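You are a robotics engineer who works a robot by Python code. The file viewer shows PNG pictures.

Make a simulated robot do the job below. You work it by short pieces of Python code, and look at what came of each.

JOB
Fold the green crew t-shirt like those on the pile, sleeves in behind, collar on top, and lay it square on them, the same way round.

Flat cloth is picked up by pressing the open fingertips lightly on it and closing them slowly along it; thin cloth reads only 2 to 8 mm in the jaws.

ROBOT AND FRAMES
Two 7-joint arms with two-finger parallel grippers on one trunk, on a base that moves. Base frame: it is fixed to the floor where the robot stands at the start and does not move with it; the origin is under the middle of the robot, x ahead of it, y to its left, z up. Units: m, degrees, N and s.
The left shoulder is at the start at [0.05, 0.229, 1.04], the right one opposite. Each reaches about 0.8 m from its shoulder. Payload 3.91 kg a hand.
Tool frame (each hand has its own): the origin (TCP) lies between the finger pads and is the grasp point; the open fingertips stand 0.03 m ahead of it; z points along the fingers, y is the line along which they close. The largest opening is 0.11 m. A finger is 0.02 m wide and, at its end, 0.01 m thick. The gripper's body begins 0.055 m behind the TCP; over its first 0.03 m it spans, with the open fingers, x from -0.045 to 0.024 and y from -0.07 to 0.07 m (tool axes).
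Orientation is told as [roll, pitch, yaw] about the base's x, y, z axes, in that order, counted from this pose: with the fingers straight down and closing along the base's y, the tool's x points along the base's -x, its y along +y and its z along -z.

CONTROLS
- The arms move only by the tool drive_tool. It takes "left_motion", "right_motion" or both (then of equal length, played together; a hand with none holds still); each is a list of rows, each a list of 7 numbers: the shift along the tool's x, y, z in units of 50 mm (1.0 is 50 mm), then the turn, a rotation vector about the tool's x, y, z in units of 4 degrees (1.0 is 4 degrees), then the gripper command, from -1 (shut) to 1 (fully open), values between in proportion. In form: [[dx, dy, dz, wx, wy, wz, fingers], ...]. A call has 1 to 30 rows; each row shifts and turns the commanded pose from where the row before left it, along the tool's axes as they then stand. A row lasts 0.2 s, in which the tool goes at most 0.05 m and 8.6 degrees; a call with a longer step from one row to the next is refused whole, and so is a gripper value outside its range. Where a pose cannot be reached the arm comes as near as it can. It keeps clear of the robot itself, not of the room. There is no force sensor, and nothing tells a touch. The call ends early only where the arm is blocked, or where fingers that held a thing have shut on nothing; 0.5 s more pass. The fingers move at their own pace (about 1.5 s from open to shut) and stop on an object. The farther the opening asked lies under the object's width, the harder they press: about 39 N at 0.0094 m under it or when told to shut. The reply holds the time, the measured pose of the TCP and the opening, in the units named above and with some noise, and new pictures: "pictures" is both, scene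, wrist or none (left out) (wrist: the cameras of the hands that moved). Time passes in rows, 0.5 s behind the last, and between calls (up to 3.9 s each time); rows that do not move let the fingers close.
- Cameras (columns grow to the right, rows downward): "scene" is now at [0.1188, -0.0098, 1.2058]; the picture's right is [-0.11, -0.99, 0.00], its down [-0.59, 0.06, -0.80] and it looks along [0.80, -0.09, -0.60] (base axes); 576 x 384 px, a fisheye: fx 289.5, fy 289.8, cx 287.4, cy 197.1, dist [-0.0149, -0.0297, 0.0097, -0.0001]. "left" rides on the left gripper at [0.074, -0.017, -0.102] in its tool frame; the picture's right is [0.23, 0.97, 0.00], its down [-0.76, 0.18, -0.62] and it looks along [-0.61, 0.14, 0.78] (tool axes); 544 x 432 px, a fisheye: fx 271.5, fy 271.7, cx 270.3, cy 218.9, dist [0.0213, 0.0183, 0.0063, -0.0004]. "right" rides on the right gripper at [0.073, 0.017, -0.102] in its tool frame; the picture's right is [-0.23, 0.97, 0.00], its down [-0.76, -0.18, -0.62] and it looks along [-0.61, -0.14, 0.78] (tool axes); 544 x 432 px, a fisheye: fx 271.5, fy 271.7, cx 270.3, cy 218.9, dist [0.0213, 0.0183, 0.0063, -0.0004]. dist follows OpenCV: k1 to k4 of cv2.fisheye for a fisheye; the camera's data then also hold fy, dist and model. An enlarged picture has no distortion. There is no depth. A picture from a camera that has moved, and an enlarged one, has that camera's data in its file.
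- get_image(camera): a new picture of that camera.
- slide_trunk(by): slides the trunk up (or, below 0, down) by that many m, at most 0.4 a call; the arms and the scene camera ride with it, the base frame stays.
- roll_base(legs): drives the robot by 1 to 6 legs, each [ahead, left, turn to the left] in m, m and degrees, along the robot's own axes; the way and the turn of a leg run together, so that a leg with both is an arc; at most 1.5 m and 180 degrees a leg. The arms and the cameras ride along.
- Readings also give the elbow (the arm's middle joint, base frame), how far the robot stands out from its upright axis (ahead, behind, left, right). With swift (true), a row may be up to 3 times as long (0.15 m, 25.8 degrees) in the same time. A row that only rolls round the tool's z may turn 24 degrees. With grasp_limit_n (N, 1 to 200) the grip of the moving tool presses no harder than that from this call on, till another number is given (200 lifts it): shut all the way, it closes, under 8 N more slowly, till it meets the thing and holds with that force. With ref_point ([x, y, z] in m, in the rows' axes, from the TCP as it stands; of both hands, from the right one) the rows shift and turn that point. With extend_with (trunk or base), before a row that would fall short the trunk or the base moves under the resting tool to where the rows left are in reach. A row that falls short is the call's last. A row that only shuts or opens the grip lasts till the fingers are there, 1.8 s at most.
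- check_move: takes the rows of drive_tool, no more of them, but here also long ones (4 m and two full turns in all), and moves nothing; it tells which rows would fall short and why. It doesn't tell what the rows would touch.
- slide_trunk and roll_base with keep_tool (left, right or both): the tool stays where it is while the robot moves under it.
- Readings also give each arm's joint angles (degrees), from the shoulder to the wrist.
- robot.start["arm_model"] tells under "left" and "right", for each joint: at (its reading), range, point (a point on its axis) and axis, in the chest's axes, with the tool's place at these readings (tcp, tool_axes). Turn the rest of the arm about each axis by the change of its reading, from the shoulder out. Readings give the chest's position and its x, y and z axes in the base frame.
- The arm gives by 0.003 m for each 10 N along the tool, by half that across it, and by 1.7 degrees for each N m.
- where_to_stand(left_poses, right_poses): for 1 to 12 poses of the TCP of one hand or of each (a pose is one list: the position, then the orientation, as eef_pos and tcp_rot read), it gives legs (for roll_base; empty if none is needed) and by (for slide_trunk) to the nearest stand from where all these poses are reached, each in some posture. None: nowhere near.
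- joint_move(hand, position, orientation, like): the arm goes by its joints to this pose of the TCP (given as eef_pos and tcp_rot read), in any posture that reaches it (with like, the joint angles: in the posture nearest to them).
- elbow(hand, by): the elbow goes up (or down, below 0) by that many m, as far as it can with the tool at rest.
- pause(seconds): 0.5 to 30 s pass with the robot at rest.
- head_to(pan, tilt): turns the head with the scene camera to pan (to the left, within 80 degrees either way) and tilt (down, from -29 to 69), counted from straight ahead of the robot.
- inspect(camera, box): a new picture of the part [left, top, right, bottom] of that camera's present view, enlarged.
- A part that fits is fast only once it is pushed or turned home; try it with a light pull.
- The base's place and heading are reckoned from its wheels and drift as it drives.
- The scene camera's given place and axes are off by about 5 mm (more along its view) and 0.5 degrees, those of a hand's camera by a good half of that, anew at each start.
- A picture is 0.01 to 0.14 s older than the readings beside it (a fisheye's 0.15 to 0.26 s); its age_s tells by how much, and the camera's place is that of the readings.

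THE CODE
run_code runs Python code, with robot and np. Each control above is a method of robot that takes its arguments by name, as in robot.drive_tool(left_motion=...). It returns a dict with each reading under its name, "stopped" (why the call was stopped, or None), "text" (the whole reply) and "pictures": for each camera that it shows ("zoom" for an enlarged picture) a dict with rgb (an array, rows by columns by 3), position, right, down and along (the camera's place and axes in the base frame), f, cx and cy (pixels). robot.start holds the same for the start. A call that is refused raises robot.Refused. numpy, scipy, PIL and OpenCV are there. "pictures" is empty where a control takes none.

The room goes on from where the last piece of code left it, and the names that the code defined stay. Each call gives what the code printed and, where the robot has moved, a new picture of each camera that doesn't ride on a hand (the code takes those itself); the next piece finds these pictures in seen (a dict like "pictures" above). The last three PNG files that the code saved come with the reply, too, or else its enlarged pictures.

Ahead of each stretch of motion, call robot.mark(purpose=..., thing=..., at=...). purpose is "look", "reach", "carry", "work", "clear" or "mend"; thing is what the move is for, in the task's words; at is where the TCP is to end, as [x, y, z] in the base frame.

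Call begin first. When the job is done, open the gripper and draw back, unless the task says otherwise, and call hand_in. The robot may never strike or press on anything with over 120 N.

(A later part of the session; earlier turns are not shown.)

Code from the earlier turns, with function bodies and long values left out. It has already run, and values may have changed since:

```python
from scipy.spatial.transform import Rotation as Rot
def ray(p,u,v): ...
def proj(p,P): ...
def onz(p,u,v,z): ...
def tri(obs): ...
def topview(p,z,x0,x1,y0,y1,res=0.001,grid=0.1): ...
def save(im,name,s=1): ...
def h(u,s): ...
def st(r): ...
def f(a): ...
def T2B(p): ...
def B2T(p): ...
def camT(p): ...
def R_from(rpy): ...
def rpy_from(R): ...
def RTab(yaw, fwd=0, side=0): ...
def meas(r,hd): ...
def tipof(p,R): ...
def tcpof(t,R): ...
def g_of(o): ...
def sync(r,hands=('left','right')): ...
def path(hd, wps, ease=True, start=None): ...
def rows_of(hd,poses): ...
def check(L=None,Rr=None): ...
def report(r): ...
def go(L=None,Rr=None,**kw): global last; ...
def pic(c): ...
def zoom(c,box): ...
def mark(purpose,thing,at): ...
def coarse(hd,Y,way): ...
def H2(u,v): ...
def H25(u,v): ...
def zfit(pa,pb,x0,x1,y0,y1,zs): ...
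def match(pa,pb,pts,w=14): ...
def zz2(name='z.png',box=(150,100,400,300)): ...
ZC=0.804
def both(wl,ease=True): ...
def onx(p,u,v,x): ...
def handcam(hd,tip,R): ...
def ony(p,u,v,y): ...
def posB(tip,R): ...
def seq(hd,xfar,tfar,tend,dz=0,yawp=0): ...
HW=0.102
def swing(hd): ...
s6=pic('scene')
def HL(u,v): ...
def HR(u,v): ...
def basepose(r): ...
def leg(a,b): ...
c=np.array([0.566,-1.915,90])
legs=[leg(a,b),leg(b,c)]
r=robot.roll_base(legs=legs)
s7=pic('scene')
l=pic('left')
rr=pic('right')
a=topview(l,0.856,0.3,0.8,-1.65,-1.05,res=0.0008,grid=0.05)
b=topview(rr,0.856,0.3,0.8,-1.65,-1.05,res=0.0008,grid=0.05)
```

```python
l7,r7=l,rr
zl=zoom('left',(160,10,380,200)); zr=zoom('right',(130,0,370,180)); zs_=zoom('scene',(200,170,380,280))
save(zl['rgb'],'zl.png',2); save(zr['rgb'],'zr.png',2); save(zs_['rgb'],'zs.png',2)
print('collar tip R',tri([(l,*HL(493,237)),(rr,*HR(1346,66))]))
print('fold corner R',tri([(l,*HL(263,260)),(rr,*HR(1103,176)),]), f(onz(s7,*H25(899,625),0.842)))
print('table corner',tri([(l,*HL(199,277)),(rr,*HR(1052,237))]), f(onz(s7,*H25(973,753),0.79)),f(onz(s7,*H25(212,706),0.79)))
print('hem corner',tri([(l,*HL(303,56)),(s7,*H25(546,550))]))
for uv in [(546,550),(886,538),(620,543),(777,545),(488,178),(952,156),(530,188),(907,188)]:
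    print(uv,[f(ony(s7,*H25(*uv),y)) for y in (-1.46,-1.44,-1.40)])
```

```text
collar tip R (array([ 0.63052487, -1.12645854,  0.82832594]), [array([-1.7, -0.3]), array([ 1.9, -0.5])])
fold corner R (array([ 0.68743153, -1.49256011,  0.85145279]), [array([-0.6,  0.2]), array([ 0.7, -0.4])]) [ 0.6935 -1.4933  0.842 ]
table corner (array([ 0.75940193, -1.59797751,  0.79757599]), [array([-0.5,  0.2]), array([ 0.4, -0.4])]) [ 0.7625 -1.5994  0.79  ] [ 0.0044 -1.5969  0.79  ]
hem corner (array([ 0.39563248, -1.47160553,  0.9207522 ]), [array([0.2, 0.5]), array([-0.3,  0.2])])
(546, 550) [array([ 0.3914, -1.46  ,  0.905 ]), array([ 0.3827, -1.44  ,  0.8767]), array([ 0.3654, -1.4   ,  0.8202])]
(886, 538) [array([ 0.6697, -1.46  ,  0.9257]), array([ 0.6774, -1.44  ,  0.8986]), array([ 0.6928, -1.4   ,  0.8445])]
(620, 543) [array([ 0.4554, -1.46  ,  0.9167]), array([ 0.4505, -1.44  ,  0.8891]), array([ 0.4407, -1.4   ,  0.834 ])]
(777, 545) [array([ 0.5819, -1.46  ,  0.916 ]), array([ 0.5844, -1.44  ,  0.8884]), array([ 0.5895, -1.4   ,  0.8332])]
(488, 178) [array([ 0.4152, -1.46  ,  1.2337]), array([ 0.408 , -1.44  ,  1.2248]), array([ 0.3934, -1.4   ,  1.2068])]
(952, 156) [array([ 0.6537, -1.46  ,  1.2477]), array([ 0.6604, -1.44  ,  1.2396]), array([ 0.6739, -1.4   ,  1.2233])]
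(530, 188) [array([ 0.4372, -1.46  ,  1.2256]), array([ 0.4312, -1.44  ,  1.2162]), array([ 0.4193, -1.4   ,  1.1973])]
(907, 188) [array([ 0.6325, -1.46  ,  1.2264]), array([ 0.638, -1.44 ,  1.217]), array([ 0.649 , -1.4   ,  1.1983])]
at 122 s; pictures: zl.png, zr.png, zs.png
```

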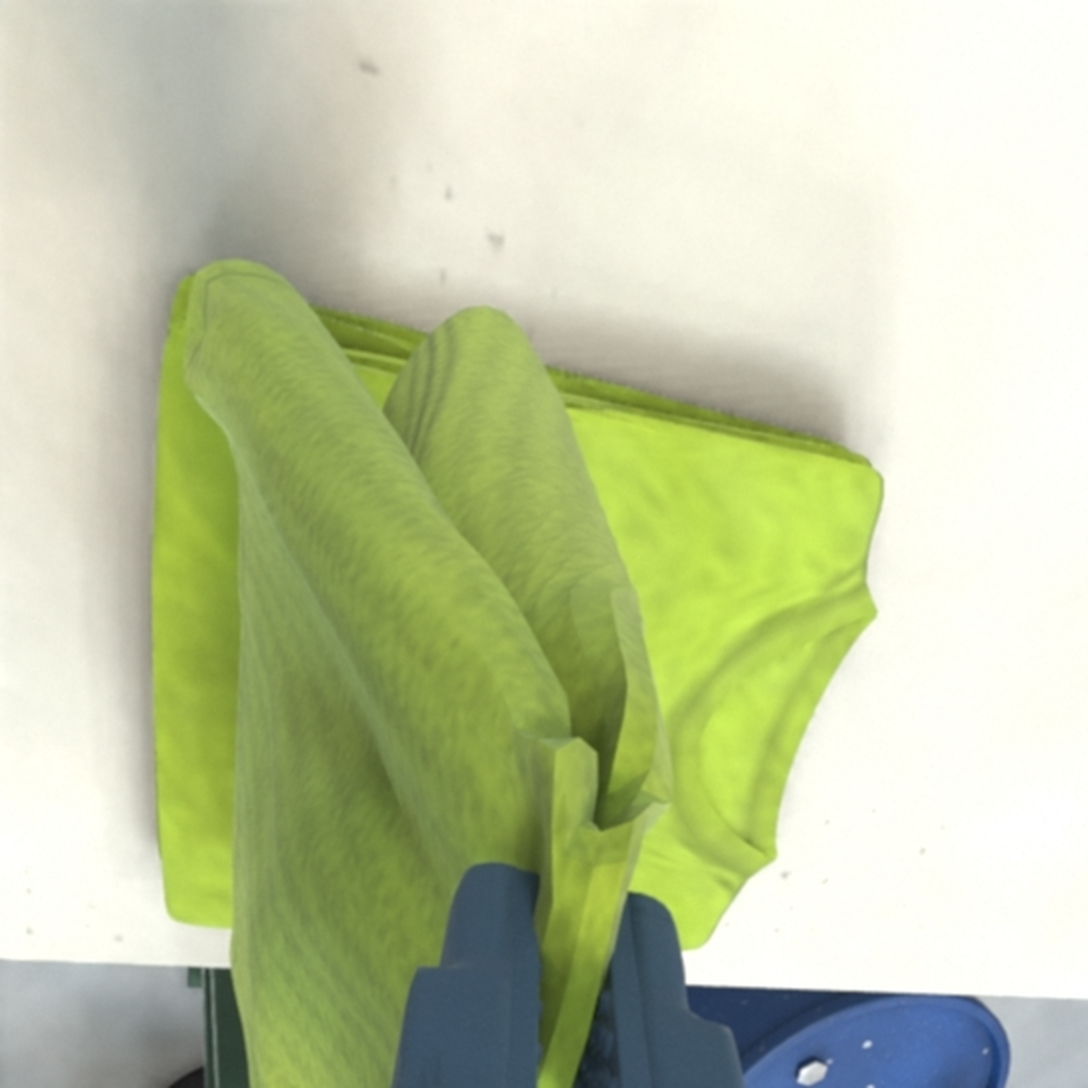

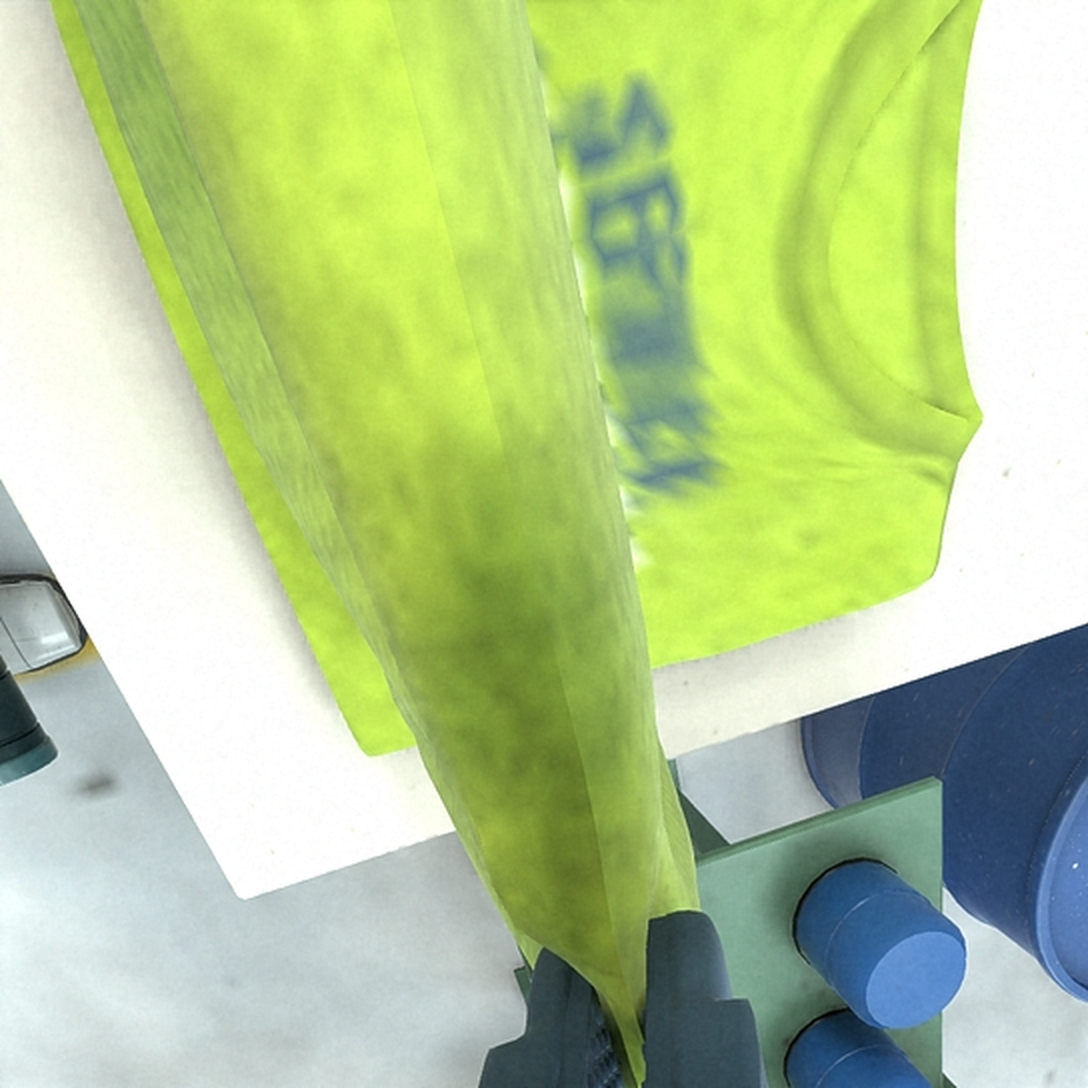

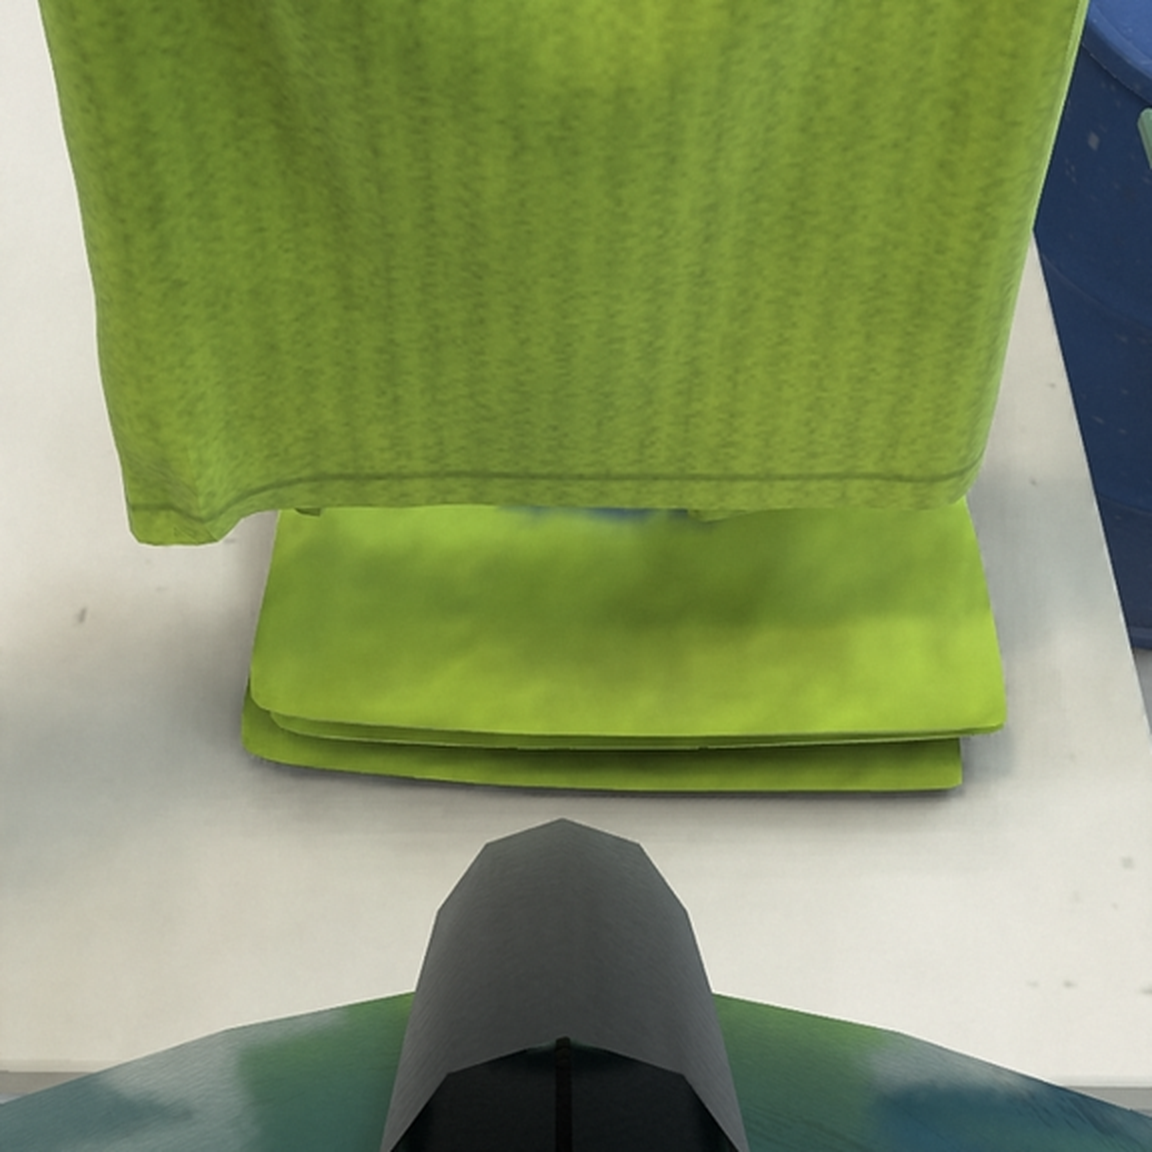

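```python
XC=0.553; ZP=0.852
def lay(wl,ease=True,start=None):
    out=[]
    for hd,sg in(('left',-1),('right',1)):
        out.append(path(hd,[(n,[XC+sg*HW,y,z],RTab(0,3,t),g) for n,y,z,t,g in wl],ease=ease))
    return out
w1=[(3,-1.40,1.236,21,None),(9,-1.18,1.222,43,None),(4,-1.135,1.195,48,None)]
for te in (45,38,30):
    w2=[(1,-1.15,1.155,48,None),(1,-1.24,1.10,46,None),(1,-1.305,1.052,45,None),(1,-1.36,1.0,te,None),(1,-1.41,0.95,te,None),(1,-1.45,0.90,te,None),(1,-1.468,0.875,te,None),(1,-1.50,0.90,te,None),(1,-1.54,0.98,te-10,None)]
    Lp,Rp=lay(w1+w2); print(te); check(Lp,Rp)
```

```text
45
left_motion 25 max step 0.104 max turn 10.0
right_motion 25 max step 0.104 max turn 10.0
every row is in reach
38
left_motion 25 max step 0.104 max turn 10.0
right_motion 25 max step 0.104 max turn 10.0
every row is in reach
30
left_motion 25 max step 0.104 max turn 15.0
right_motion 25 max step 0.104 max turn 15.0
every row is in reach
at 122 s; pictures: scene
```

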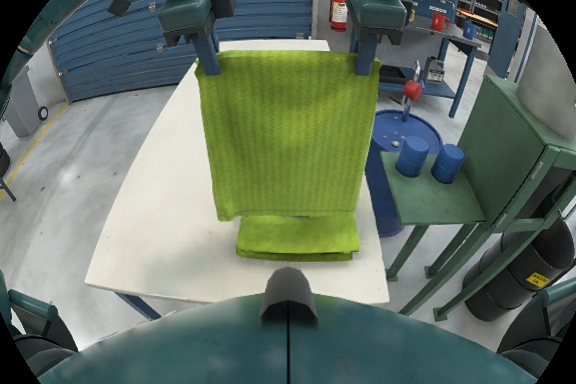

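```python
mark("carry","green crew t-shirt",[XC+HW,-1.49,0.90])
Lp,Rp=lay([(3,-1.40,1.236,21,None),(10,-1.18,1.222,42,None),(4,-1.14,1.198,46,None)])
r=go(Lp,Rp)
l=pic('left'); rr=pic('right'); save(np.hstack([l['rgb'],rr['rgb']]),'w.png',1.5)
s=zoom('scene',(200,60,400,270)); save(s['rgb'],'s.png',2)
save(topview(s,0.841,0.3,0.8,-1.65,-1.0,res=0.0007,grid=0.05),'t.png')
```

```text
t 126.1 stopped None
left tip [ 0.4503 -1.1401  1.198 ] err [-0.0007 -0.      0.0001] rot err [-0.1  0.2 -0.1] open 0.0072 j [100.4, 5.7, -87.9, 38.7, 70.5, -60.0, -54.2] elb [ 0.3  -1.56  1.3 ]
right tip [ 0.6543 -1.1401  1.1981] err [-0.0008 -0.0001  0.0001] rot err [-0.  -0.  -0.1] open 0.0065 j [108.5, 7.9, -110.6, 42.7, -95.8, 56.5, -46.8] elb [ 0.79 -1.56  1.33]
chest [ 0.5402 -1.9089  1.2405] heading 90.55000000000001
at 127 s; pictures: scene, w.png, s.png, t.png
```

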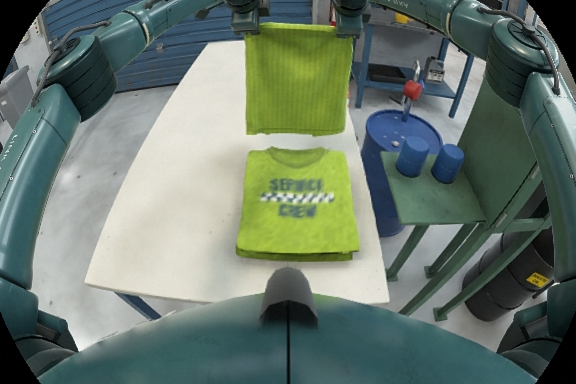

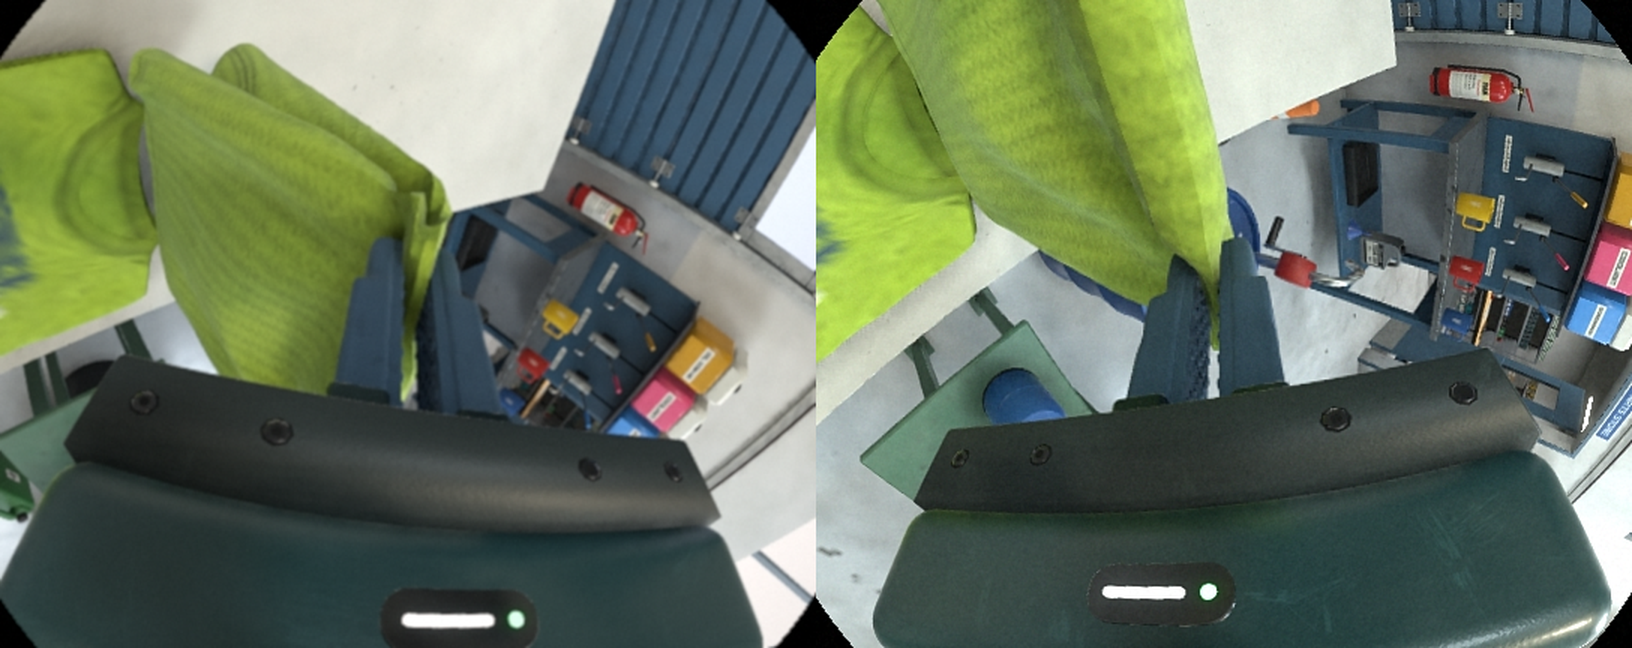

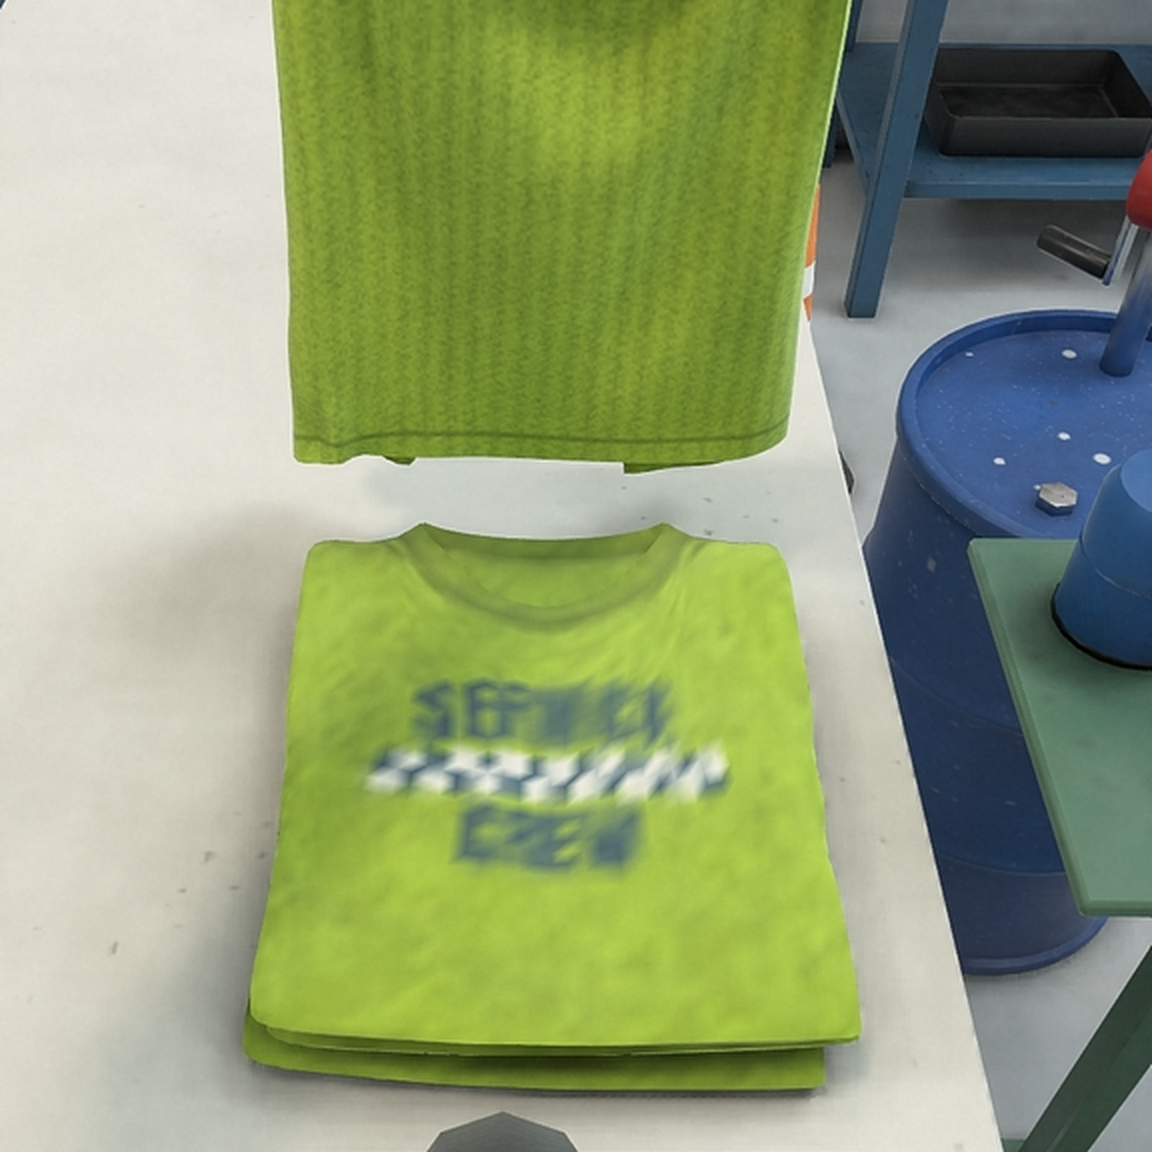

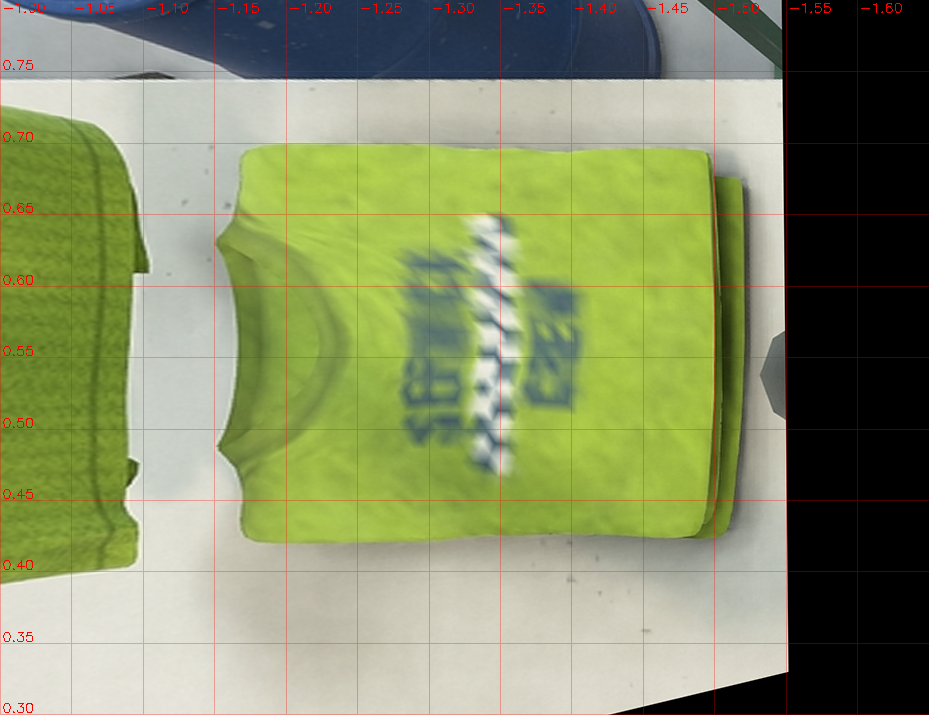

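```python
XC=0.555
Lp,Rp=lay([(3,-1.150,1.168,46,None),(2,-1.175,1.146,46,None),(4,-1.25,1.102,46,None),(3,-1.308,1.052,45,None),(3,-1.36,1.002,45,None)])
check(Lp,Rp)
r=go(Lp,Rp)
l=pic('left'); rr=pic('right'); save(np.hstack([l['rgb'],rr['rgb']]),'w.png',1.5)
s=zoom('scene',(200,60,400,270)); save(s['rgb'],'s.png',2)
a=topview(l,0.862,0.3,0.8,-1.55,-1.0,res=0.0008,grid=0.05); b=topview(rr,0.862,0.3,0.8,-1.55,-1.0,res=0.0008,grid=0.05)
save(np.hstack([a,b]),'t.png')
```

```text
left_motion 15 max step 0.026 max turn 0.3
right_motion 15 max step 0.026 max turn 0.3
every row is in reach
t 130.8 stopped None
left tip [ 0.4525 -1.3598  1.0028] err [-0.0006  0.0002  0.0008] rot err [ 0.1 -0.2  0.1] open 0.0072 j [86.6, 32.6, -101.4, 110.9, 36.2, -70.9, 0.3] elb [ 0.16 -1.59  1.22]
right tip [ 0.6564 -1.3605  1.0023] err [-0.0007 -0.0005  0.0003] rot err [-0.  -0.1 -0.1] open 0.0065 j [107.8, 27.1, -126.9, 112.7, -136.5, 64.2, 17.3] elb [ 0.89 -1.58  1.31]
chest [ 0.5401 -1.909   1.2398] heading 90.55000000000001
at 133 s; pictures: scene, w.png, s.png, t.png
```

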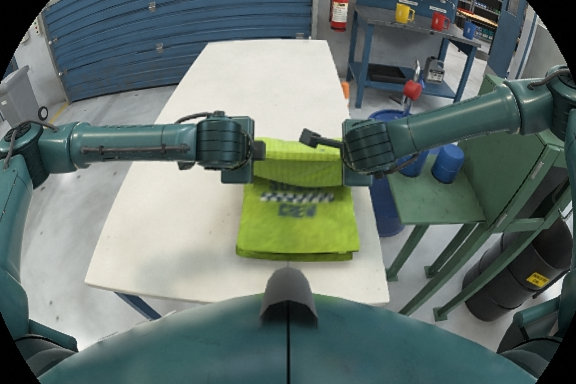

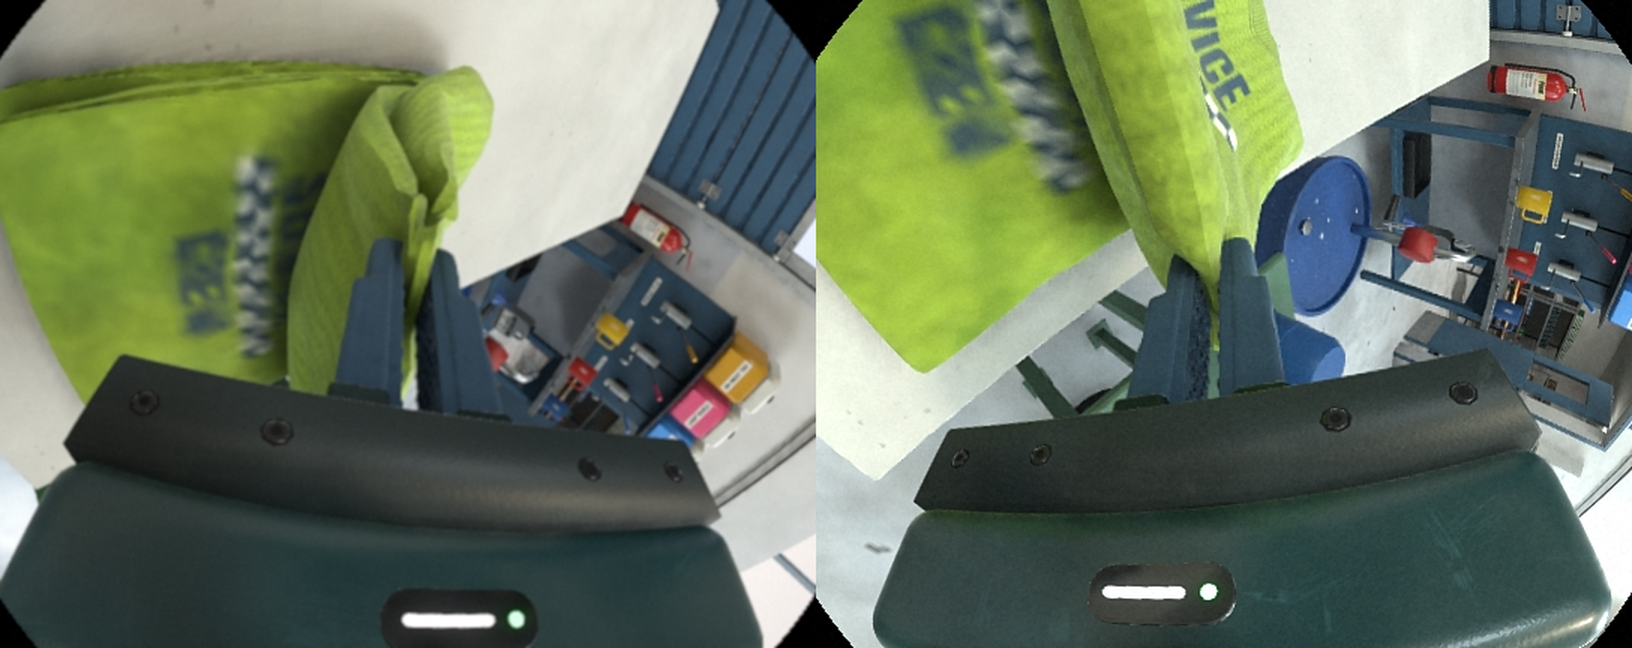

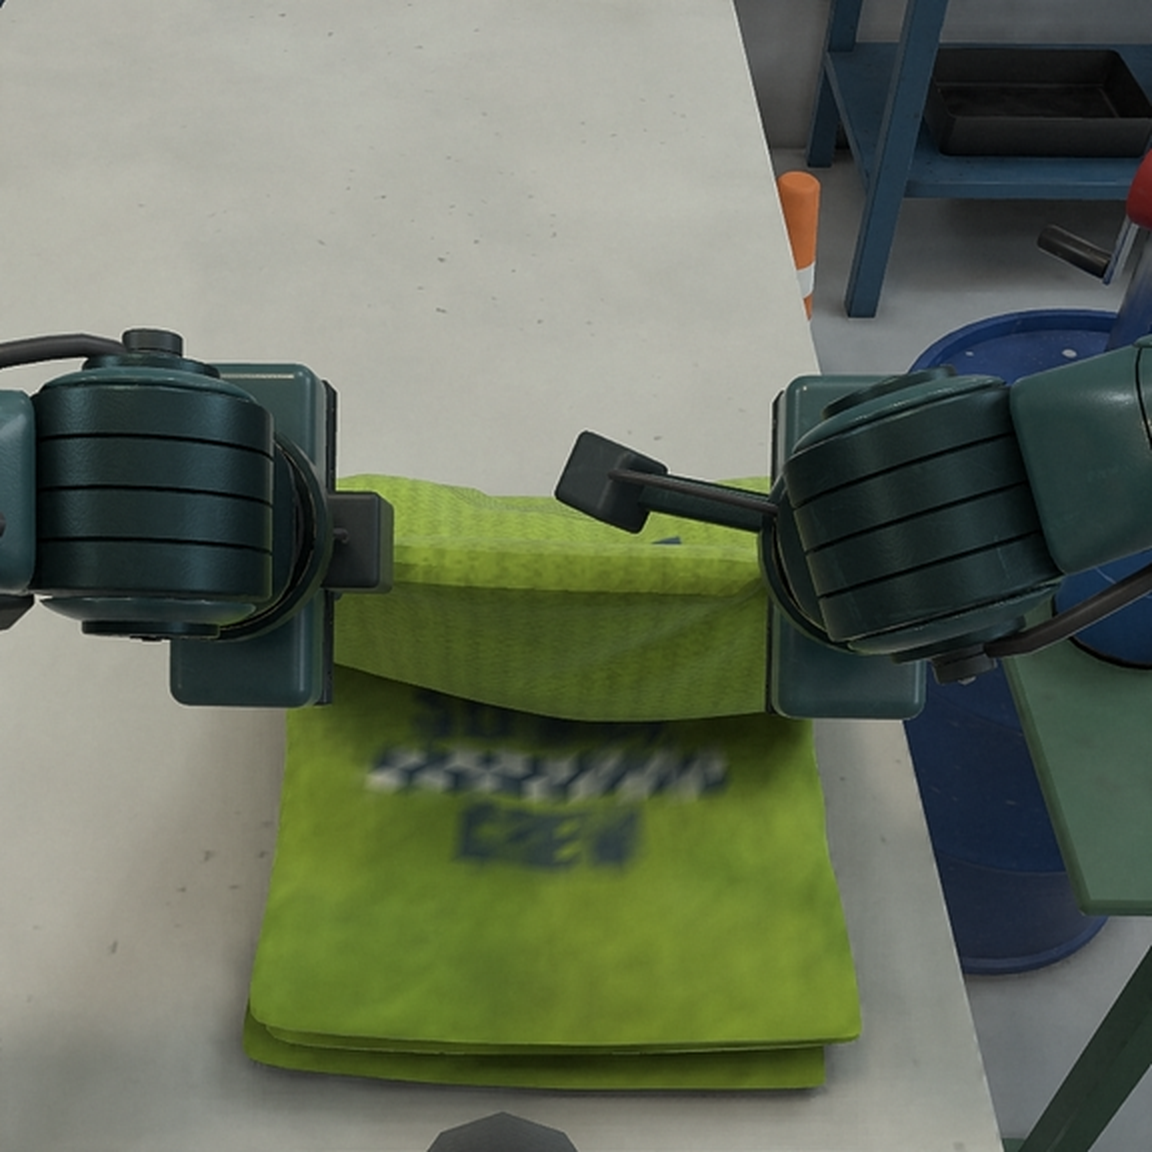

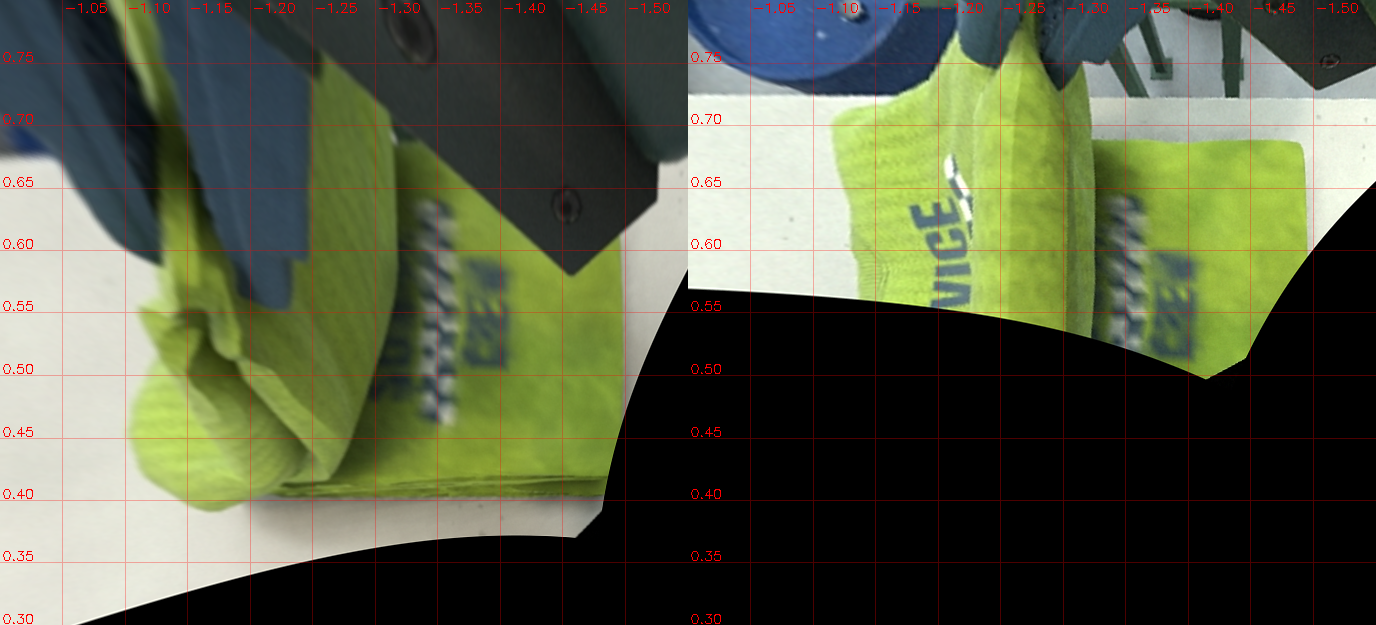

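```python
zl=zoom('left',(210,10,370,170)); zr=zoom('right',(200,0,370,170))
save(zl['rgb'],'zl.png',2); save(zr['rgb'],'zr.png',2)
z=zoom('scene',(245,125,355,195)); save(z['rgb'],'zs.png',2)
```

```text
at 139 s; pictures: zl.png, zr.png, zs.png
```

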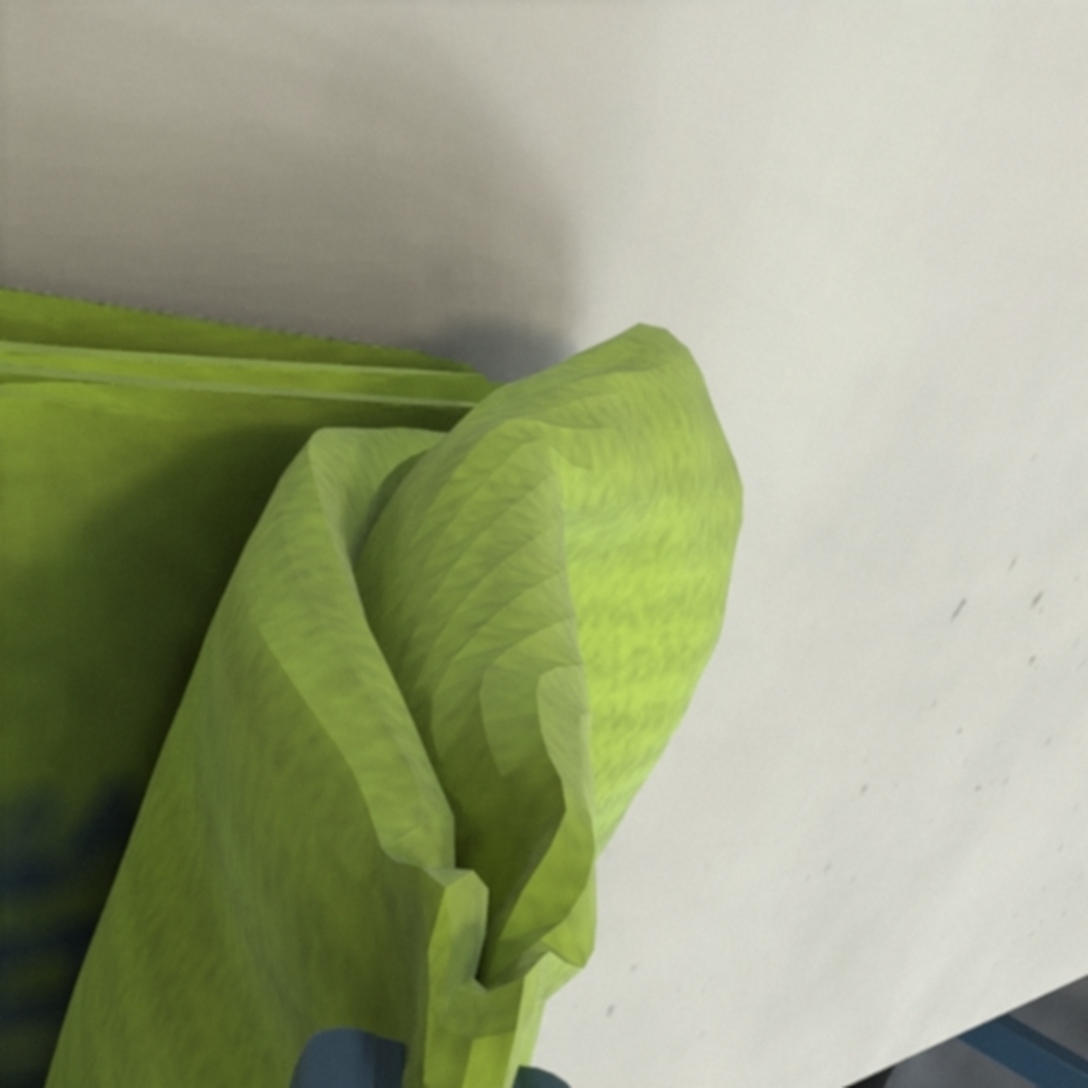

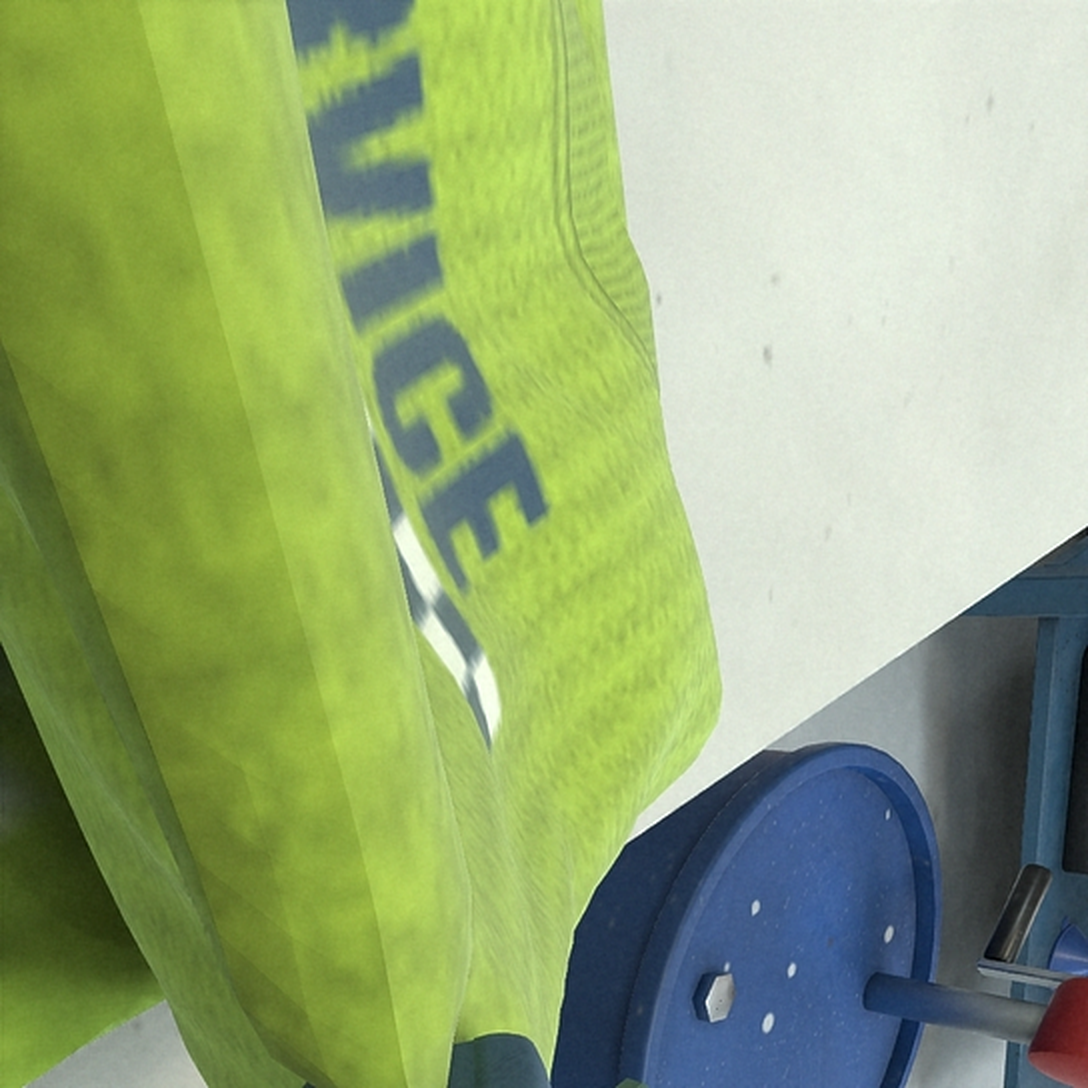

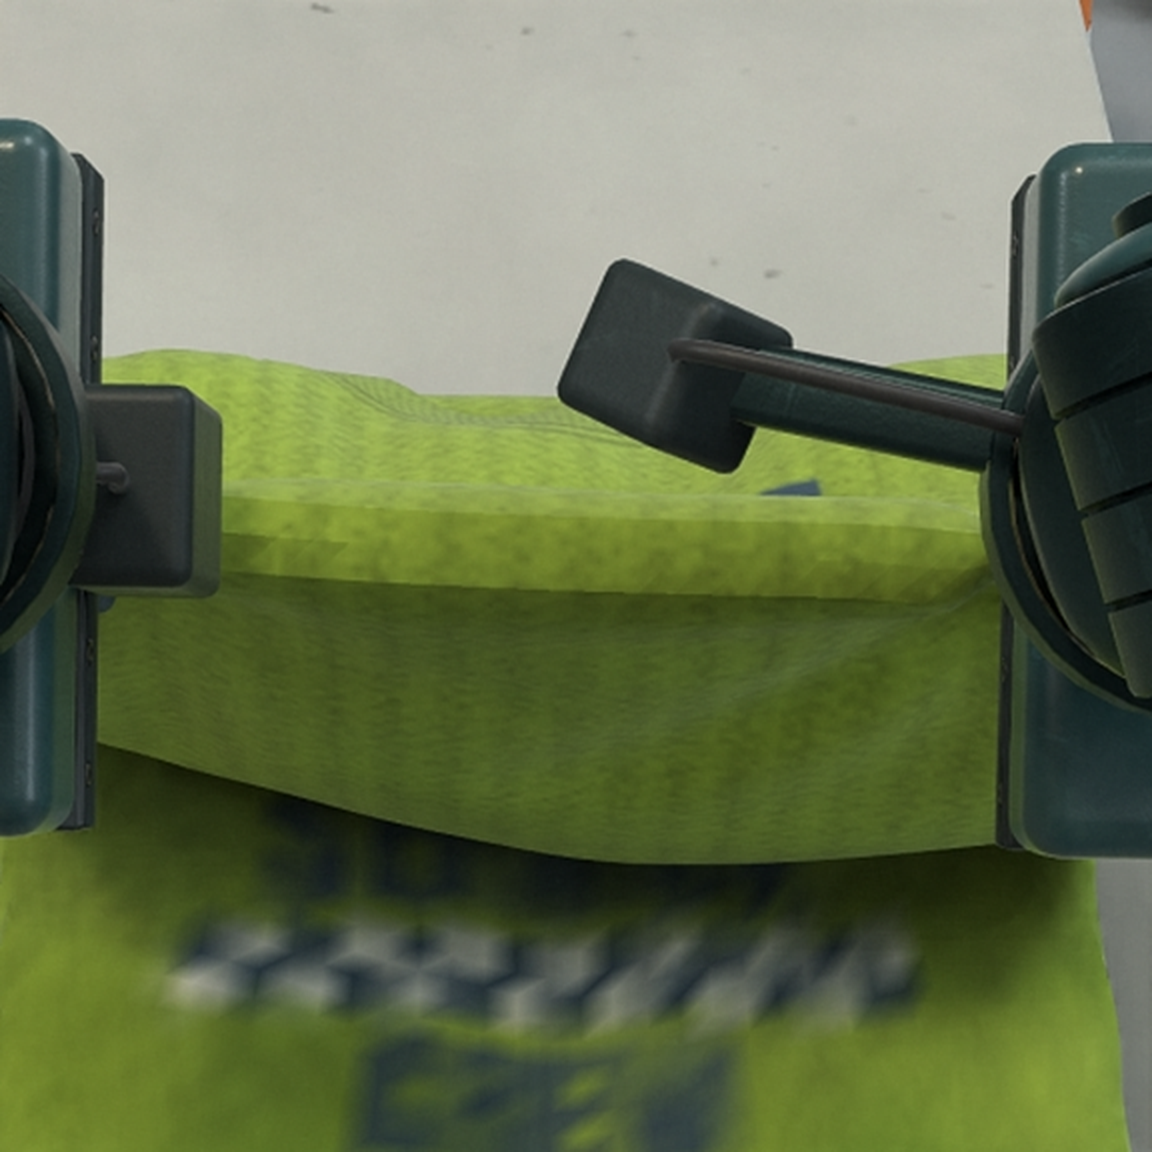

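```python
print('E corner',tri([(zr,*H2(548,510)),(z,*H2(816,481))]))
print('neck seam',tri([(zr,*H2(555,100)),(z,*H2(540,428))]))
for v in (0,50,100,150,200,250):
    u=555 if v<=200 else 562
    best=None
    for uu,vv in [(400,405),(450,420),(500,426),(550,430),(600,436),(630,442)]:
        X,e=tri([(zr,*H2(u,v)),(z,*H2(uu,vv))]); sc=np.abs(e).sum()
        if best is None or sc<best[0]: best=(sc,X,uu)
    print(v,np.round(best[0],1),f(best[1]),best[2])
print('left corner',tri([(zl,*H2(742,500)),(z,*H2(170,349))]))
print('left corner tip',[f(onz(zl,*H2(641,323),zz)) for zz in (0.82,0.85,0.88,0.91)])
print('hem kink',[f(onz(zl,*H2(315,430),zz)) for zz in (0.855,0.87)])
print('sil',[f(onz(z,*H2(500,395),zz)) for zz in (0.79,0.82,0.85,0.88,0.91)], zr['position'],z['position'])
```

```text
E corner (array([ 0.64485698, -1.13098065,  0.81621561]), [array([-5.7, -1.6]), array([ 2.7, -5.2])])
neck seam (array([ 0.56234903, -1.08759506,  0.80040022]), [array([-6.6,  2.4]), array([-0.1, -5.9])])
0 7.9 [ 0.511  -0.7339  0.5143] 400
50 4.8 [ 0.5339 -0.807   0.5689] 450
100 5.7 [ 0.5539 -0.8934  0.6378] 500
150 6.1 [ 0.5701 -0.9815  0.7095] 550
200 10.7 [ 0.5824 -1.0643  0.7769] 600
250 9.8 [ 0.5971 -0.9984  0.7198] 630
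left corner (array([ 0.43852198, -1.04401493,  0.8062322 ]), [array([-21.7,   5.4]), array([-10.1, -19. ])])
left corner tip [array([ 0.3944, -1.1177,  0.82  ]), array([ 0.3918, -1.1573,  0.85  ]), array([ 0.3892, -1.197 ,  0.88  ]), array([ 0.3866, -1.2366,  0.91  ])]
hem kink [array([ 0.418 , -1.2544,  0.855 ]), array([ 0.4149, -1.2682,  0.87  ])]
sil [array([ 0.5502, -1.0646,  0.79  ]), array([ 0.5496, -1.1017,  0.82  ]), array([ 0.549 , -1.1387,  0.85  ]), array([ 0.5485, -1.1758,  0.88  ]), array([ 0.5479, -1.2129,  0.91  ])] [ 0.57598411 -1.43837826  1.1037    ] [ 0.53896694 -1.80054163  1.3855    ]
at 139 s; pictures: none, as the robot has not moved
```

```python
Lp,Rp=lay([(4,-1.412,0.953,45,None),(4,-1.453,0.905,45,None),(3,-1.470,0.882,45,None)])
check(Lp,Rp)
r=go(Lp,Rp)
l=pic('left'); rr=pic('right'); save(np.hstack([l['rgb'],rr['rgb']]),'w.png',1.5)
s=zoom('scene',(200,90,400,280)); save(s['rgb'],'s.png',2)
save(topview(s,0.86,0.3,0.8,-1.65,-1.0,res=0.0007,grid=0.05),'t.png')
```

```text
left_motion 11 max step 0.019 max turn 0.0
right_motion 11 max step 0.019 max turn 0.0
every row is in reach
t 146.1 stopped None
left tip [ 0.4531 -1.4694  0.8826] err [-0.      0.0005  0.0005] rot err [ 0.2 -0.3  0.1] open 0.0072 j [70.7, 31.8, -113.2, 120.4, 11.0, -78.9, 18.3] elb [ 0.16 -1.61  1.14]
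right tip [ 0.6565 -1.4694  0.882 ] err [-0.0005  0.0006  0.    ] rot err [ 0.1 -0.1  0.2] open 0.0065 j [89.2, 23.3, -134.4, 121.9, -159.9, 78.9, 37.8] elb [ 0.87 -1.57  1.22]
chest [ 0.5403 -1.909   1.2402] heading 90.55000000000001
at 147 s; pictures: scene, w.png, s.png, t.png
```

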